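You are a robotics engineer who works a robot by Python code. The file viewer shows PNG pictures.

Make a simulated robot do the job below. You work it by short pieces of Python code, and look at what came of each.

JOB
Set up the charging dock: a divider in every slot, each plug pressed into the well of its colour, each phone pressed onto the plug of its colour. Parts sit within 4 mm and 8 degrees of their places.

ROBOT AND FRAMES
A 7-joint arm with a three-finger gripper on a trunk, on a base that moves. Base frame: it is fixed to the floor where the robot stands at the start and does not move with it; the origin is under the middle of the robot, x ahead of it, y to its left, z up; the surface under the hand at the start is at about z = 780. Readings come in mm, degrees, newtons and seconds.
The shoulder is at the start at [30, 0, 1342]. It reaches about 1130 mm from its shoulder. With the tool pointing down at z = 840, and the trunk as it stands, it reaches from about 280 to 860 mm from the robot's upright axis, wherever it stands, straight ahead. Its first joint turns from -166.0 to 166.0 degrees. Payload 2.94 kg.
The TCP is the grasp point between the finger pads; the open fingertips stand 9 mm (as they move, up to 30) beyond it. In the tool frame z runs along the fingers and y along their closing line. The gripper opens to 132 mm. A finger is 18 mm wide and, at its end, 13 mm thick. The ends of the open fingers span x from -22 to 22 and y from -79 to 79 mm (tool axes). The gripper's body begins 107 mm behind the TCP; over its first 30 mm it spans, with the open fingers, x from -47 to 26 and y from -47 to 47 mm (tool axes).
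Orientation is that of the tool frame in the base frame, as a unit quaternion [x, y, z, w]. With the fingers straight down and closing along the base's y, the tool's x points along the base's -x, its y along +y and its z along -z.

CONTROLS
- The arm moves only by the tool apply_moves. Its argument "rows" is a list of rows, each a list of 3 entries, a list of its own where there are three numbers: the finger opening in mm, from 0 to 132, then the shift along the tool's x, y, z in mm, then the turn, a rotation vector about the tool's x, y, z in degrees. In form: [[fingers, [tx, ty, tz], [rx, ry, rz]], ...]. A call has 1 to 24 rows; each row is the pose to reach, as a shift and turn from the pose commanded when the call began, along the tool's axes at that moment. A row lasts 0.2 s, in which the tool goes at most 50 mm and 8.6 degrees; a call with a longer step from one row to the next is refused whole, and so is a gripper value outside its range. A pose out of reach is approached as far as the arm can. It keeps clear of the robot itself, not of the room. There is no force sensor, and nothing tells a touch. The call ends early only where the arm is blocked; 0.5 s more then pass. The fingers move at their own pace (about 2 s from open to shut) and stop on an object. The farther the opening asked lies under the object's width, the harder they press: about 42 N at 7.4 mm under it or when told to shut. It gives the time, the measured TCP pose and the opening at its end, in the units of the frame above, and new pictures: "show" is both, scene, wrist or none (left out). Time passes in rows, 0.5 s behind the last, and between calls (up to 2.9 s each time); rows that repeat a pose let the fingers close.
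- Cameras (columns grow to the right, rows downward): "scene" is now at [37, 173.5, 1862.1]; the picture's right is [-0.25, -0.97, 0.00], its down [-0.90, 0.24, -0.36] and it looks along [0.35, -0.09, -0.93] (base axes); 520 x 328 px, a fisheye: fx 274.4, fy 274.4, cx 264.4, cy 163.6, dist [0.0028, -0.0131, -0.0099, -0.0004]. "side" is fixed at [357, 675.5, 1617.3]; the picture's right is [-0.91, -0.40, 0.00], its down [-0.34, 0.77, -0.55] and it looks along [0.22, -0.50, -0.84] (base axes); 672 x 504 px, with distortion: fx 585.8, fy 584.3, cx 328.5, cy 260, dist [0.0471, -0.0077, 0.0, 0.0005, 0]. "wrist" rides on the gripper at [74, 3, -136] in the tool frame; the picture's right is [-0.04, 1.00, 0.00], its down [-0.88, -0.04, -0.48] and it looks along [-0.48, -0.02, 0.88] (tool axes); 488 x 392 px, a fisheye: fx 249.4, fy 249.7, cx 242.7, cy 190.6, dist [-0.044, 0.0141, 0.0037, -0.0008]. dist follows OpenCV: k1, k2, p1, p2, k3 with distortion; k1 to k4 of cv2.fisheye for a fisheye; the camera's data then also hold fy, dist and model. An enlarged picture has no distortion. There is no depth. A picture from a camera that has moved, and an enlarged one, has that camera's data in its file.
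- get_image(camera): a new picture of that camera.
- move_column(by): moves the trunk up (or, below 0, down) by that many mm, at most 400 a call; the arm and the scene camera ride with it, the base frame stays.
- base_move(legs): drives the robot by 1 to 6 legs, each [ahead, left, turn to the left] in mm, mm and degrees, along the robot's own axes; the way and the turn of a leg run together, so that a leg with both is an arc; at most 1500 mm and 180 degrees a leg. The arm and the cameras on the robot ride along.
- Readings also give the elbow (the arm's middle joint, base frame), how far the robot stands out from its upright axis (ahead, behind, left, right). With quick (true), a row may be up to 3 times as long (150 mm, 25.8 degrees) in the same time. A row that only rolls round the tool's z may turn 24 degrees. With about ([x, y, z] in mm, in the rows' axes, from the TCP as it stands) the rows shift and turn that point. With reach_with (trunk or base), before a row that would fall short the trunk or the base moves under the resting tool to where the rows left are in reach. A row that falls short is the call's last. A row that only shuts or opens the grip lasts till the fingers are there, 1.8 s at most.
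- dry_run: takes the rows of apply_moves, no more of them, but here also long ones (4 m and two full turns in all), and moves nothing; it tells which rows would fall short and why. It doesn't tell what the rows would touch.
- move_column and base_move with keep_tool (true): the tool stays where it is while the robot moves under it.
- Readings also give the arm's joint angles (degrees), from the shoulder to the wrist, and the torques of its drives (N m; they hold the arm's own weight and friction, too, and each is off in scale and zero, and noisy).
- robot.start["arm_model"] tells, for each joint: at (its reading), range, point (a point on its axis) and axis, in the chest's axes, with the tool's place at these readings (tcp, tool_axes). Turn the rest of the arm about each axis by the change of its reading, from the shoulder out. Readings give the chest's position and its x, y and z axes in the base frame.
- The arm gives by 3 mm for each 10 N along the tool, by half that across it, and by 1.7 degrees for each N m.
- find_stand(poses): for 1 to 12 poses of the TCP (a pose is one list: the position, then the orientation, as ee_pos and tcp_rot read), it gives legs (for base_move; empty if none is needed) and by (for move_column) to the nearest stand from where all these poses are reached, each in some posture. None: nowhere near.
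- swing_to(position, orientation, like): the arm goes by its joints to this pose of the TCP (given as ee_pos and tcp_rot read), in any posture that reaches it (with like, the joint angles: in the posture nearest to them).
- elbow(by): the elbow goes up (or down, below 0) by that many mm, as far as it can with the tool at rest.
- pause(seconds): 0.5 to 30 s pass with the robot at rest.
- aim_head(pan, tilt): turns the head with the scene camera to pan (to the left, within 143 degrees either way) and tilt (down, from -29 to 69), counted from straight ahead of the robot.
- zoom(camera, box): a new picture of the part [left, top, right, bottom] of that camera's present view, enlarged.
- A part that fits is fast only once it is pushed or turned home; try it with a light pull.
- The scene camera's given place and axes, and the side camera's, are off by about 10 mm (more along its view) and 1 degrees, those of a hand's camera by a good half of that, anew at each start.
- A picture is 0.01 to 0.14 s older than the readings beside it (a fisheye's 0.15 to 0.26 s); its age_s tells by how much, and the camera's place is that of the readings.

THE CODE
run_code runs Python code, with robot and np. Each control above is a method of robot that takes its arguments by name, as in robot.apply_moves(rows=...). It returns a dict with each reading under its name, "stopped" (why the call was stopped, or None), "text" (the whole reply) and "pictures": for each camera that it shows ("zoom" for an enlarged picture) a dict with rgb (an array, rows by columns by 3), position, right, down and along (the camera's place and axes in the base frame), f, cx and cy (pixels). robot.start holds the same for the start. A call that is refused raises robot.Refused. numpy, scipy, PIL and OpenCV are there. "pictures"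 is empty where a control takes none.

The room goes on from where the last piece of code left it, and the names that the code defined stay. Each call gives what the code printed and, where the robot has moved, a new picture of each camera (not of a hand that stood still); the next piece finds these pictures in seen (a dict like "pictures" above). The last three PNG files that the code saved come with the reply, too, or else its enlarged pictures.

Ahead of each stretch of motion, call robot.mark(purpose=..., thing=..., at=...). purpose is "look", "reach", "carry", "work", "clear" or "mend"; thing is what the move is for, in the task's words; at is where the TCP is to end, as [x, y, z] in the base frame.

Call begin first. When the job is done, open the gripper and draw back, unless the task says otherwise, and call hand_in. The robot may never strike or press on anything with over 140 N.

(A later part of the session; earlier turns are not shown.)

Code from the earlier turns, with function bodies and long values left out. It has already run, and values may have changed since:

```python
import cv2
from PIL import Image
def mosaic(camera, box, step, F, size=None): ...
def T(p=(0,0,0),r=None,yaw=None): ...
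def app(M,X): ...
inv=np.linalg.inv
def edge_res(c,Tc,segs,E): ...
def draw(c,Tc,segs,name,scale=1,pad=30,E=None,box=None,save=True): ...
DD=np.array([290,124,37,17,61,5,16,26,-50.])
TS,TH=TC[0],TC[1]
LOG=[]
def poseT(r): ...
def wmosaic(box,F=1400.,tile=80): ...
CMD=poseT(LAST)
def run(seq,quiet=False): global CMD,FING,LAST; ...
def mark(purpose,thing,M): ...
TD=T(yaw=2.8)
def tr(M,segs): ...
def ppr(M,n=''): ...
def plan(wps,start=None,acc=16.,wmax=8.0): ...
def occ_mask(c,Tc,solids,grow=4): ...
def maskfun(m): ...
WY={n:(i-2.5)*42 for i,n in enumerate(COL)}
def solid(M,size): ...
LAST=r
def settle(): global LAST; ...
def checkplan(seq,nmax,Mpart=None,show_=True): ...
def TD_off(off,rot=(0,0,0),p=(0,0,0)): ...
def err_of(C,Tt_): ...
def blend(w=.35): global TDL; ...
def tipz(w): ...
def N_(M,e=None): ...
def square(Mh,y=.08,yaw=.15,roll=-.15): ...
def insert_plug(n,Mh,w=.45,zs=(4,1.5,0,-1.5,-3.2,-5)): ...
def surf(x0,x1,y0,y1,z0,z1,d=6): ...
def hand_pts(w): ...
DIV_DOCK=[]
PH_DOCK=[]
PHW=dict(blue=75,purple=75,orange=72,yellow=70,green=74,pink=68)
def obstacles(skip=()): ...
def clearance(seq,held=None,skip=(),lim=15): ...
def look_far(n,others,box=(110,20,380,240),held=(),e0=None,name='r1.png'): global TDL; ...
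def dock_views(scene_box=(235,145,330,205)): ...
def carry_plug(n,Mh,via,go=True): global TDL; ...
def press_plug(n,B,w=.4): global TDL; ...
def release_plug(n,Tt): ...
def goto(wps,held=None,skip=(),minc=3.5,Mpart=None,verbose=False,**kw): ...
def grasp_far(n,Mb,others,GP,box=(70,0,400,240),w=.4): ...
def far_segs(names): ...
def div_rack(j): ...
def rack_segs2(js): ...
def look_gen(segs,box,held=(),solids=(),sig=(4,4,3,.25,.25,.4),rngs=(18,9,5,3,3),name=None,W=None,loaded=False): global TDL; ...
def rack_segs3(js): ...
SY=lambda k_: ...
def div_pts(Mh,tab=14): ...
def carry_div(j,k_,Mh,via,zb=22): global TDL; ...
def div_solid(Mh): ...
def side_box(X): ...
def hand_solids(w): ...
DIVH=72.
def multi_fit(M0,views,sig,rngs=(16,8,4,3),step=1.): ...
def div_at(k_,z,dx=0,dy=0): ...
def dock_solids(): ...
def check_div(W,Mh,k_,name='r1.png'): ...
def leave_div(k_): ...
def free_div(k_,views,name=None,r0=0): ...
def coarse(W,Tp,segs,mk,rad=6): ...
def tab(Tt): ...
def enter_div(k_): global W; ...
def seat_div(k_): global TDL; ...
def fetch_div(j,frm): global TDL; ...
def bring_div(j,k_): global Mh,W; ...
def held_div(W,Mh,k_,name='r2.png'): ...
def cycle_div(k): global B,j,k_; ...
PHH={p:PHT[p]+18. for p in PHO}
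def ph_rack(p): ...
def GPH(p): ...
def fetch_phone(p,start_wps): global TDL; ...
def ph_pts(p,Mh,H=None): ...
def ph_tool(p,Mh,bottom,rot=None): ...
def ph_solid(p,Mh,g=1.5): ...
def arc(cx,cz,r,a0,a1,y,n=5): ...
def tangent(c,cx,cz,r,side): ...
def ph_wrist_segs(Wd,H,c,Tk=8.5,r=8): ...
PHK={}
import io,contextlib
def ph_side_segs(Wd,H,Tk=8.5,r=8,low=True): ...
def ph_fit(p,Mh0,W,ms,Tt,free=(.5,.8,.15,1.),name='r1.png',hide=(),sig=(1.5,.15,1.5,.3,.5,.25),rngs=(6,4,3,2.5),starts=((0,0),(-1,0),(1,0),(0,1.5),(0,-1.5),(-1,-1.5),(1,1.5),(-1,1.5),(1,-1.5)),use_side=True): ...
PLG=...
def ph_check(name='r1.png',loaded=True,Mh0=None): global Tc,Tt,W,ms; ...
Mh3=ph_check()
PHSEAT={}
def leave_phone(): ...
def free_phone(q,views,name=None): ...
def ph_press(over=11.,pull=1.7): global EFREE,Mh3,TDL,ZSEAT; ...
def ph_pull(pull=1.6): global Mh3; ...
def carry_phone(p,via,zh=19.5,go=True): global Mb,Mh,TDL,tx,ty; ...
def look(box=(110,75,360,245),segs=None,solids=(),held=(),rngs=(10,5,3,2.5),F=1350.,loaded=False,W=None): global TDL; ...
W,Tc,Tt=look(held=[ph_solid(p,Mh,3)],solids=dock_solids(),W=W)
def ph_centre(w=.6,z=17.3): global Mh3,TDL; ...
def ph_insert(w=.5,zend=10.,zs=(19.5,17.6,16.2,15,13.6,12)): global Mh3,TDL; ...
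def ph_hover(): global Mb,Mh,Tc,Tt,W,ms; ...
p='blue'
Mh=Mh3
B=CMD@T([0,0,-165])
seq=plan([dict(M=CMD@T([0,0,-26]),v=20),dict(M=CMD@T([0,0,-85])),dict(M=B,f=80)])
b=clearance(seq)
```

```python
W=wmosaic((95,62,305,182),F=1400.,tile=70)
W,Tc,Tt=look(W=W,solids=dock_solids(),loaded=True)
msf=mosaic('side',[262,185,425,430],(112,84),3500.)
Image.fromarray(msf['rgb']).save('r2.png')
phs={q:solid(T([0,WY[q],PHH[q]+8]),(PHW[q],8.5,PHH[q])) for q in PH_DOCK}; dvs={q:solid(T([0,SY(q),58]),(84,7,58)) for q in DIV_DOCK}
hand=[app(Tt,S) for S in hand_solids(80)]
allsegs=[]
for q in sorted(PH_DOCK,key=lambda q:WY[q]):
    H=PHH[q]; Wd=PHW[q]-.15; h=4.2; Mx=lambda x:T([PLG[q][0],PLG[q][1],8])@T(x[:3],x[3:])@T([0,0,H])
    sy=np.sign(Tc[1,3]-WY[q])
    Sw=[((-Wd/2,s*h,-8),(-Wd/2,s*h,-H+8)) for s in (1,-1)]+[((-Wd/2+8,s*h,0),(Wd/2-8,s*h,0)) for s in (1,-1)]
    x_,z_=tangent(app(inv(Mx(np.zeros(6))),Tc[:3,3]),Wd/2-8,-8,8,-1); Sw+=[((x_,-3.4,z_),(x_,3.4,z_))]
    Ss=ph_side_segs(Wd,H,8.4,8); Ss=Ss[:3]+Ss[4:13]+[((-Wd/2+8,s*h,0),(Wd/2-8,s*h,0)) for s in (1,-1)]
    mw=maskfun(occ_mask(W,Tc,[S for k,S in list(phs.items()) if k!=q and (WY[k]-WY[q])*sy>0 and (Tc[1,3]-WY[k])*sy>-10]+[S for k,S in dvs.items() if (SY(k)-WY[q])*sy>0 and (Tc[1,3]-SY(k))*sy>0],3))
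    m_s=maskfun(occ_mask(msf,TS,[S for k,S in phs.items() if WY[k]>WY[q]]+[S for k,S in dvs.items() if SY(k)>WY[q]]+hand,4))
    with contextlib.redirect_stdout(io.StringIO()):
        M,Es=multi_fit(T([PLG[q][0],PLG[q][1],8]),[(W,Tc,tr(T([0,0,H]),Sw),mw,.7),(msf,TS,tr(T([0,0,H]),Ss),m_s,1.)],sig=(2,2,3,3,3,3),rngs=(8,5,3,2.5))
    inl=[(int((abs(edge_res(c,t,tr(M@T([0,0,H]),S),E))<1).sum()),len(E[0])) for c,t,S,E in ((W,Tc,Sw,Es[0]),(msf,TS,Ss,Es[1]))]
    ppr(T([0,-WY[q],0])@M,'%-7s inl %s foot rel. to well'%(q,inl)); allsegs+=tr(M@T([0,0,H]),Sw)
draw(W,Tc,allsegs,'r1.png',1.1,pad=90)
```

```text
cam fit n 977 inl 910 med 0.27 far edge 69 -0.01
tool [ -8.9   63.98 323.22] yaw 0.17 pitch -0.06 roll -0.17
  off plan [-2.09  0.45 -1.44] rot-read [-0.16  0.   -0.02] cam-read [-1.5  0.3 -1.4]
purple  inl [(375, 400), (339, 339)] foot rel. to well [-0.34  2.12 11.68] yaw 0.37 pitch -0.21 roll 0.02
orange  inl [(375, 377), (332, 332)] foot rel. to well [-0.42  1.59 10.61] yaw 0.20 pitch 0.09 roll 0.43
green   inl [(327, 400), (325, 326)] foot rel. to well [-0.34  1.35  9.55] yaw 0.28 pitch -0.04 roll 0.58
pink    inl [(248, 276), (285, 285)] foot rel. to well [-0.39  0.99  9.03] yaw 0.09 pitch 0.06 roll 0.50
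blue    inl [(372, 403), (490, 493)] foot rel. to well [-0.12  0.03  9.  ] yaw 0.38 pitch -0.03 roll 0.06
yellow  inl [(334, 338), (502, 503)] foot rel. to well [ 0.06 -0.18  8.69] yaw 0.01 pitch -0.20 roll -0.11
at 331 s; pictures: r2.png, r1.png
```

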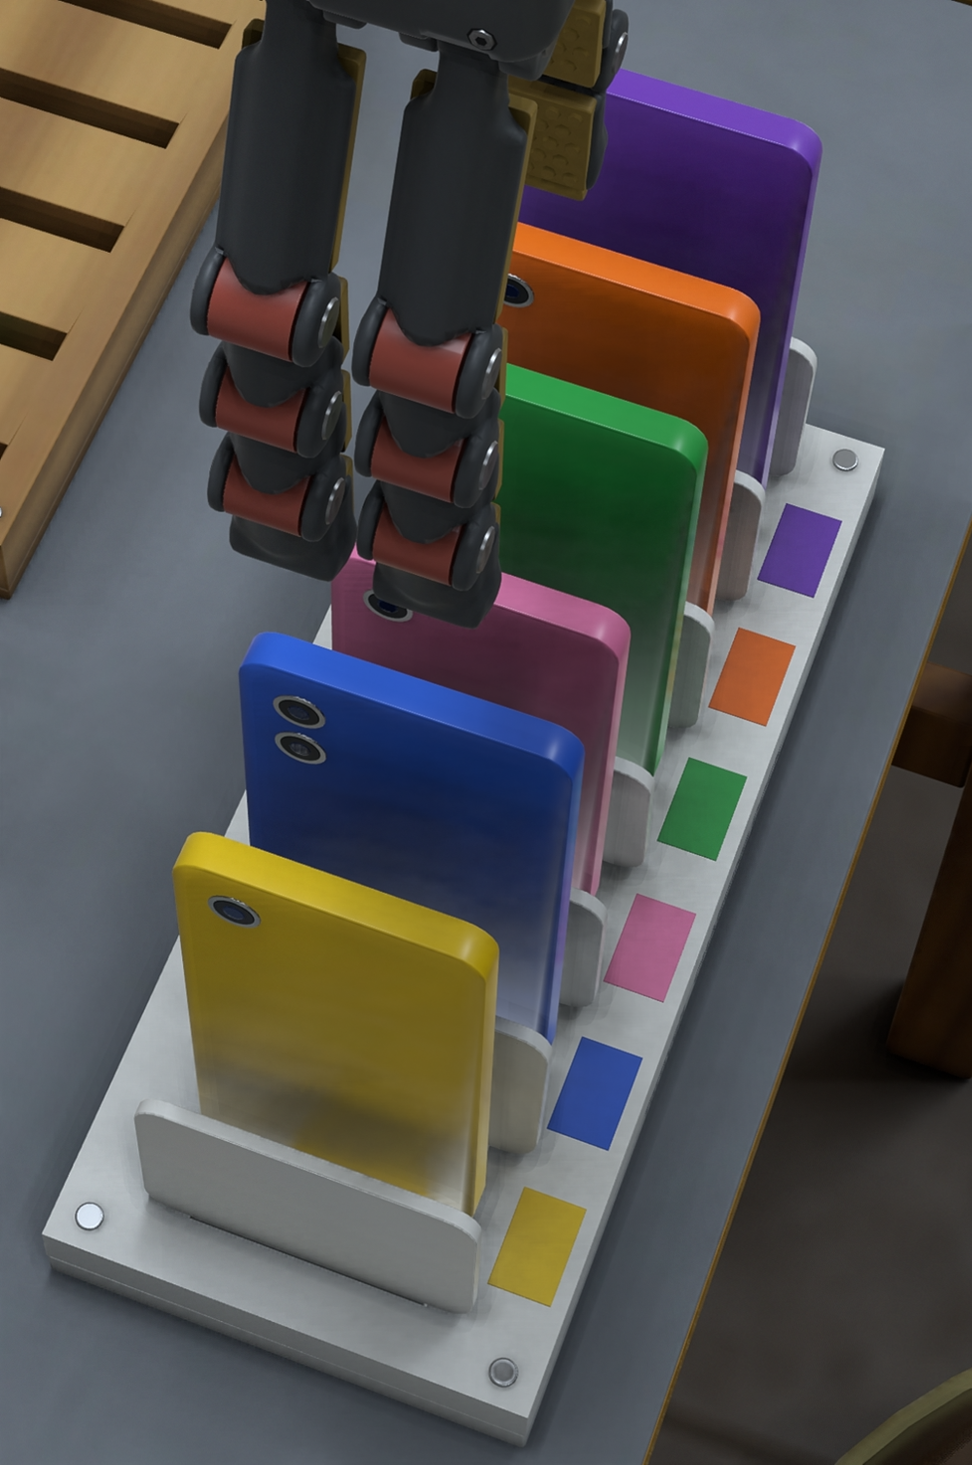

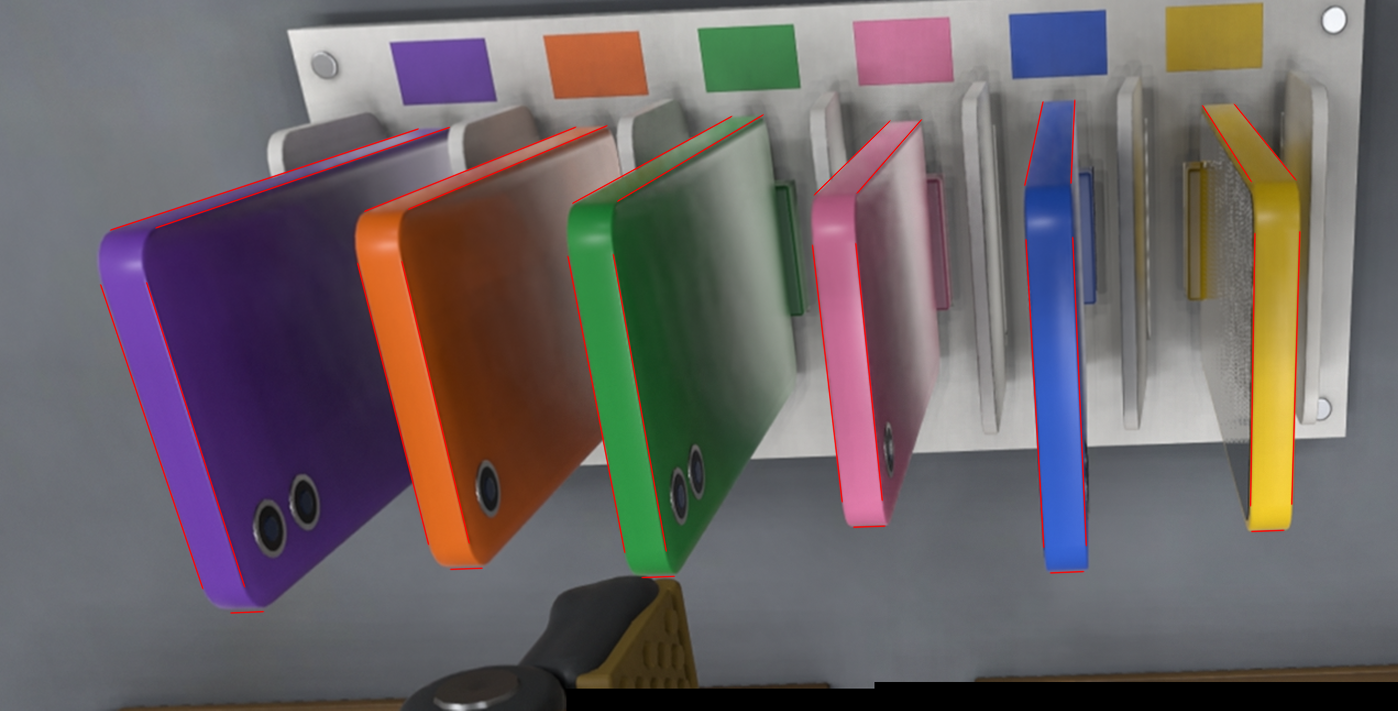

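```python
for q in sorted(PH_DOCK,key=lambda q:WY[q]):
    m_s=maskfun(occ_mask(msf,TS,[S for k,S in phs.items() if WY[k]>WY[q]]+[S for k,S in dvs.items() if SY(k)>WY[q]]+hand,4))
    PHK[q]=8.4; free_phone(q,[(msf,TS,m_s)])
print()
segsD=[]
for k_ in range(7):
    S0=[((-42,s*2,-7),(-42,s*2,-52)) for s in (1,-1)]+[((-35,s*2,0),(35,s*2,0)) for s in (1,-1)]
    Ss=S0+arc(-36,-6,6,90,180,-2,4)+arc(-36,-6,6,90,180,2,4)
    sy=np.sign(Tc[1,3]-SY(k_))
    mw=maskfun(occ_mask(W,Tc,[S for k,S in phs.items() if (WY[k]-SY(k_))*sy>0 and (Tc[1,3]-WY[k])*sy>-25],3))
    m_s=maskfun(occ_mask(msf,TS,[S for k,S in phs.items() if WY[k]>SY(k_)]+hand,3))
    best=None
    for r0 in (-6,-4,-2,0,2,4,6):
        with contextlib.redirect_stdout(io.StringIO()):
            M,Es=multi_fit(T([0,SY(k_),-7],[r0,0,0]),[(W,Tc,tr(T([0,0,65]),S0),mw,.7),(msf,TS,tr(T([0,0,65]),Ss),m_s,1.)],sig=(.6,.25,.8,10,.5,.6),rngs=(7,4,2.5),step=.7)
        inl=[(int((abs(edge_res(c,t,tr(M@T([0,0,65]),S),E))<.8).sum()) if len(E[0]) else 0,len(E[0])) for c,t,S,E in ((W,Tc,S0,Es[0]),(msf,TS,Ss,Es[1]))]
        sc=inl[0][0]+inl[1][0]
        if best is None or sc>best[0]: best=(sc,M,inl)
    sc,M,inl=best; ppr(T([0,-SY(k_),0])@M@T([0,0,65]),'divider %d inl %s top rel. to slot'%(k_,inl)); segsD+=tr(M@T([0,0,65]),Ss)
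draw(W,Tc,segsD,'r1.png',1.2,pad=40); draw(msf,TS,segsD,'r2.png',1.,pad=40)
```

```text
purple inl 338 338
  foot [  -0.02 -105.12    7.63] yaw 0.26 pitch -0.29 roll 0.38
orange inl 333 333
  foot [ -0.1  -63.32   8.23] yaw 0.09 pitch 0.09 roll 0.35
green inl 329 330
  foot [  0.01 -21.51   8.1 ] yaw 0.24 pitch 0.01 roll 0.25
pink inl 286 286
  foot [-0.11 20.94  7.24] yaw 0.29 pitch 0.07 roll 0.47
blue inl 486 493
  foot [-0.   62.65  7.96] yaw 0.56 pitch -0.06 roll 0.12
yellow inl 497 501
  foot [  0.01 104.97   7.72] yaw 0.03 pitch -0.30 roll 0.12

divider 0 inl [(84, 91), (85, 150)] top rel. to slot [ 0.52 -2.43 57.98] yaw 0.01 pitch -0.05 roll 2.16
divider 1 inl [(76, 84), (84, 150)] top rel. to slot [ 0.56  0.33 58.1 ] yaw 0.05 pitch -0.05 roll -0.25
divider 2 inl [(86, 105), (80, 140)] top rel. to slot [ 0.38  0.06 58.28] yaw 0.02 pitch 0.09 roll 0.01
divider 3 inl [(88, 137), (82, 103)] top rel. to slot [ 0.39  4.51 57.38] yaw -0.22 pitch -0.00 roll -3.93
divider 4 inl [(173, 277), (79, 95)] top rel. to slot [-0.56  0.11 58.31] yaw 0.01 pitch 0.09 roll -0.05
divider 5 inl [(227, 305), (88, 118)] top rel. to slot [-0.02 -5.24 57.4 ] yaw 0.06 pitch 0.02 roll 4.68
divider 6 inl [(218, 311), (290, 345)] top rel. to slot [ 0.28  0.32 58.51] yaw 0.14 pitch 0.07 roll -0.33
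at 331 s; pictures: r1.png, r2.png
```

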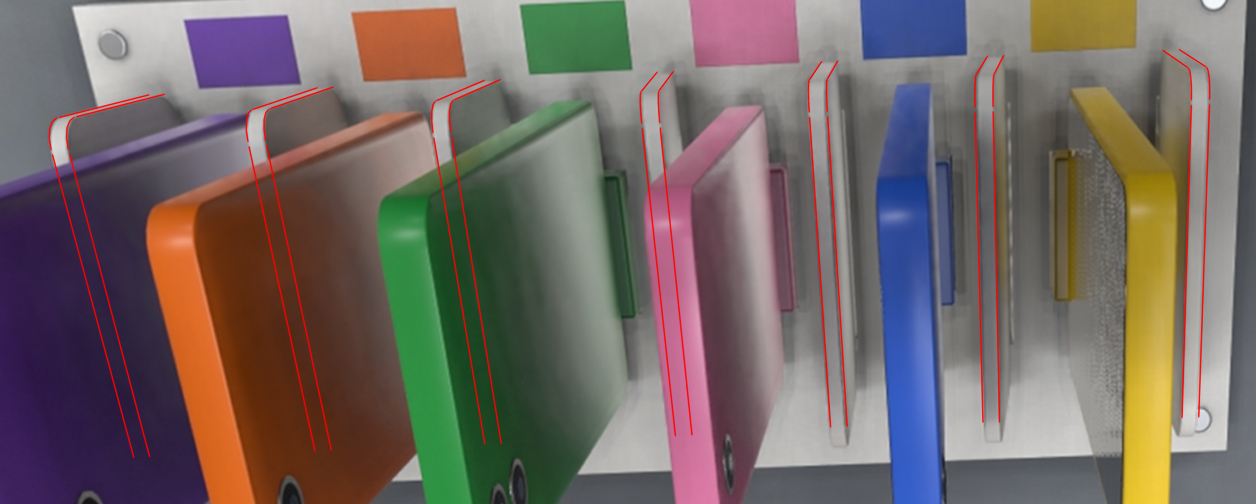

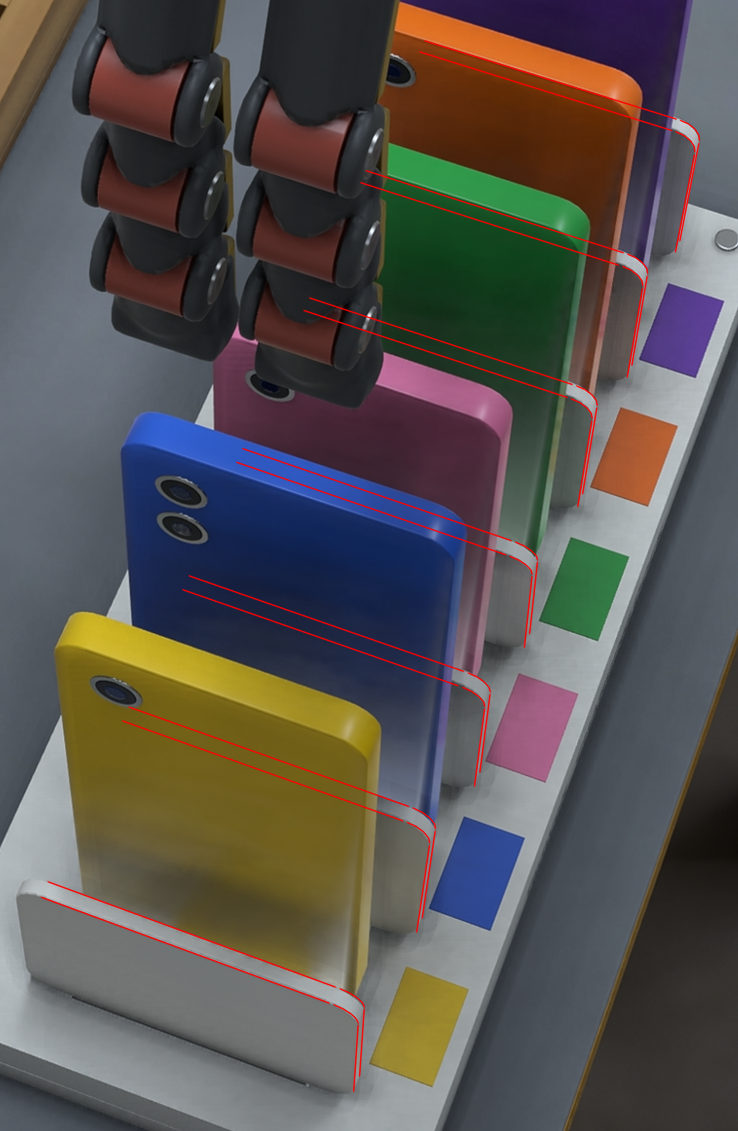

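```python
for C,r in LOG:
    if 140<r['time']<234:
        D=inv(TD)@C; R_=inv(TD)@poseT(r)
        print(r['time'],'cmd',D[:3,3].round(1),'read',R_[:3,3].round(1),'w',r['width'],r['joint torques'][1:4])
print(DIVH,DD)
```

```text
142.4 cmd [199.4  46.9  49.5] read [197.8  44.   49.1] w 3.9 [-35.4, -23.4, -5.54]
146.5 cmd [  -1.  -127.4   77.9] read [  -0.2 -128.3   78.1] w 3.9 [-26.11, -19.26, -1.89]
148.6 cmd [  -1.7 -127.    61.8] read [  -0.9 -128.7   61.8] w 3.9 [-26.54, -19.96, -2.45]
150.2 cmd [  -1.7 -127.    48.3] read [  -2.1 -127.4   53.4] w 3.9 [-20.57, -14.74, -0.5]
151.6 cmd [  -1.7 -127.    51.6] read [  -0.7 -126.9   52.1] w 13.8 [-26.52, -18.9, -1.98]
157.4 cmd [199.1  80.4  49.9] read [199.4  78.6  51.7] w 3.8 [-35.31, -23.32, -5.94]
160.3 cmd [ -1.  -85.5  73.1] read [  0.3 -90.   72.6] w 3.8 [-26.0, -18.46, -1.16]
162.3 cmd [ -0.5 -84.   71.3] read [  0.6 -86.2  70.3] w 3.8 [-25.14, -18.95, -1.4]
163.8 cmd [ -0.7 -84.7  64.6] read [ -2.1 -84.5  64.4] w 3.8 [-25.95, -18.76, -1.76]
165.8 cmd [ -0.1 -85.4  53.5] read [  1.  -85.7  56.4] w 3.8 [-26.53, -18.07, -3.18]
166.9 cmd [ -0.1 -85.4  53.5] read [  0.9 -85.   53.5] w 16.9 [-25.62, -19.06, -1.4]
172.0 cmd [199.1 114.4  49.9] read [199.4 113.1  49.9] w 3.7 [-35.2, -24.03, -6.49]
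174.8 cmd [ -1.  -43.5  75.9] read [ -0.3 -42.8  76.3] w 3.7 [-24.85, -19.13, -1.41]
177.0 cmd [  0.1 -43.7  61.9] read [  0.9 -43.8  63. ] w 3.7 [-24.13, -19.79, -1.65]
178.6 cmd [  0.3 -43.4  51.6] read [  0.2 -44.9  54. ] w 3.7 [-24.93, -19.17, -2.19]
179.6 cmd [  0.3 -43.4  51.6] read [  0.1 -45.3  53.6] w 16.9 [-24.18, -19.67, -1.43]
184.0 cmd [199.1 148.4  49.9] read [200.6 147.   50.9] w 4.2 [-34.59, -25.05, -7.16]
186.9 cmd [-1.  -1.5 75.9] read [-2.8 -3.4 76.5] w 4.2 [-23.43, -19.42, -1.62]
188.3 cmd [ 0.9 -0.8 69.2] read [-1.8 -3.3 71.3] w 4.2 [-23.61, -20.04, -1.97]
190.1 cmd [ 0.3 -1.  62.5] read [-0.3 -2.5 65.2] w 4.2 [-23.83, -19.19, -1.57]
191.7 cmd [ 0.3 -1.2 52.4] read [ 1.1 -1.6 53.5] w 4.2 [-24.44, -19.53, -2.48]
192.9 cmd [ 0.3 -1.2 52.4] read [ 1.5 -1.9 53.6] w 16.9 [-23.64, -19.31, -1.69]
197.2 cmd [199.1 182.4  49.9] read [195.2 183.4  51.1] w 3.8 [-34.69, -24.94, -7.32]
200.2 cmd [-1.  40.5 75.9] read [-2.5 39.9 73.8] w 3.8 [-22.5, -19.53, -2.47]
202.0 cmd [-3.6 40.4 65. ] read [-5.  39.8 67. ] w 3.8 [-23.43, -19.68, -2.17]
203.6 cmd [-3.9 40.6 53.8] read [-4.3 39.9 54.8] w 3.8 [-24.05, -19.4, -1.83]
204.9 cmd [-3.9 40.6 53.8] read [-4.5 40.3 56.5] w 16.8 [-23.17, -20.28, -1.7]
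208.9 cmd [199.1 216.4  49.9] read [198.  214.6  51.8] w 4.0 [-34.9, -25.54, -7.76]
211.6 cmd [-1.  82.5 75.9] read [-3.  82.8 75.6] w 4.0 [-22.59, -19.96, -2.5]
212.9 cmd [-1.  81.7 70.4] read [-2.  81.3 71.4] w 4.0 [-23.44, -21.0, -2.34]
214.6 cmd [-1.2 82.3 63.2] read [-1.5 83.3 64.6] w 4.0 [-23.47, -20.23, -2.66]
216.3 cmd [-1.7 82.3 53.2] read [-2.3 82.7 55.7] w 4.0 [-18.84, -20.73, -1.42]
217.1 cmd [-1.7 82.3 53.2] read [-0.9 83.2 53.3] w 16.9 [-23.11, -19.82, -2.7]
221.5 cmd [199.1 250.4  49.9] read [197.2 249.1  50.7] w 3.9 [-35.5, -26.14, -8.15]
224.2 cmd [ -1.  124.5  75.9] read [ -0.3 123.5  77.2] w 3.9 [-23.24, -20.69, -2.94]
226.1 cmd [ -2.4 124.5  62.9] read [ -2.7 125.2  64.8] w 3.9 [-24.01, -19.87, -2.61]
228.0 cmd [ -2.1 124.6  52.7] read [ -2.5 123.7  54. ] w 3.9 [-22.04, -19.95, -2.77]
228.7 cmd [ -2.1 124.6  52.7] read [ -2.5 124.1  53.5] w 17.0 [-23.76, -19.82, -2.26]
233.2 cmd [190.  -51.4 113.9] read [190.1 -51.3 116.4] w 8.1 [-32.96, -25.79, -7.69]
72.0 [290. 124.  37.  17.  61.   5.  16.  26. -50.]
at 331 s; pictures: none, as the robot has not moved
```

```python
a=robot.start['pictures']['side']['rgb']; b=robot.get_image(camera='side')['pictures']['side']['rgb']
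dd=np.abs(cv2.GaussianBlur(a,(0,0),1).astype(int)-cv2.GaussianBlur(b,(0,0),1).astype(int)).max(2)
Image.fromarray(np.hstack([a,b,np.dstack([np.clip(dd*4,0,255).astype(np.uint8)]*3)])).save('r1.png')
```

```text
at 331 s; pictures: none, as the robot has not moved
```

View /tmp/r1.png

```text
The path /tmp/r1.png does not exist. Please provide a valid path.
```

```python
import os
Image.fromarray(np.hstack([a,b,np.dstack([np.clip(dd*4,0,255).astype(np.uint8)]*3)])).save('final_compare.png'); print(os.getcwd())
```

```text
/workdir/runs/start0
at 331 s; pictures: none, as the robot has not moved
```

View /workdir/runs/start0/final_compare.png

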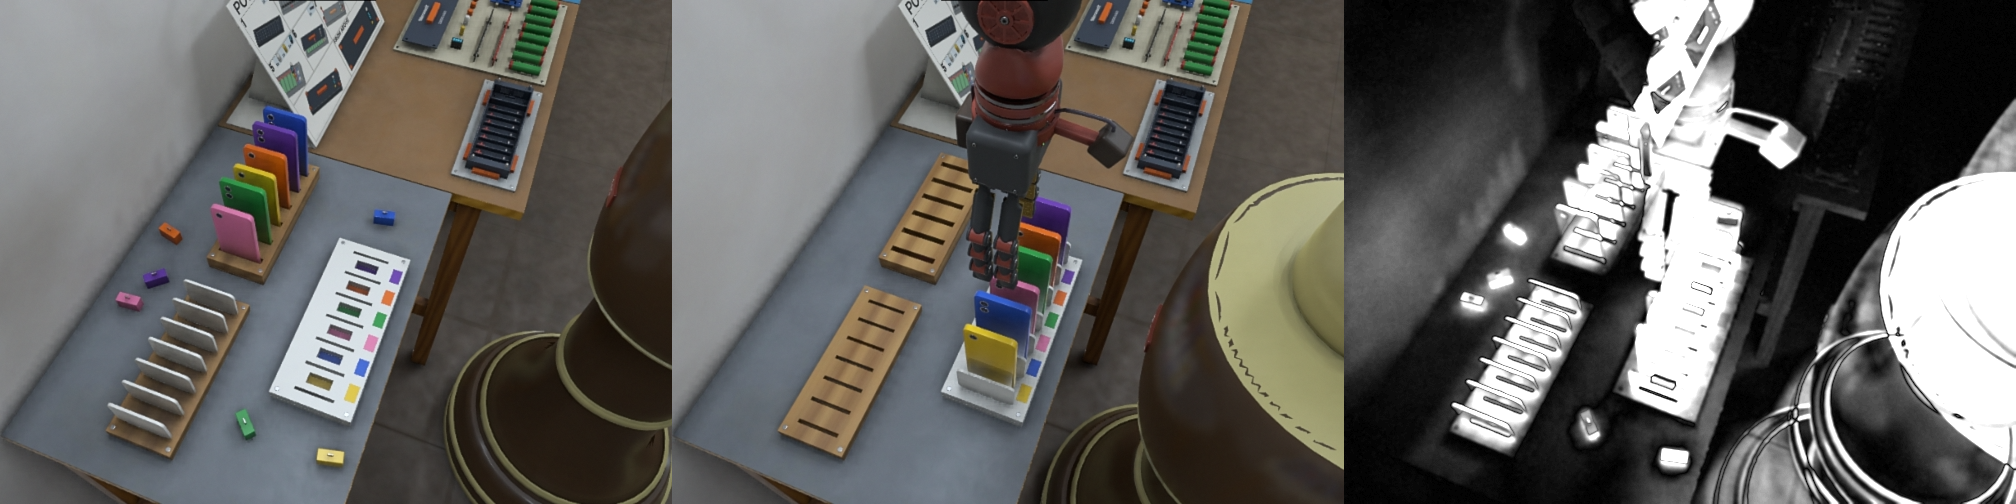

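Request:
hand_in()

```text
Handed in.
```

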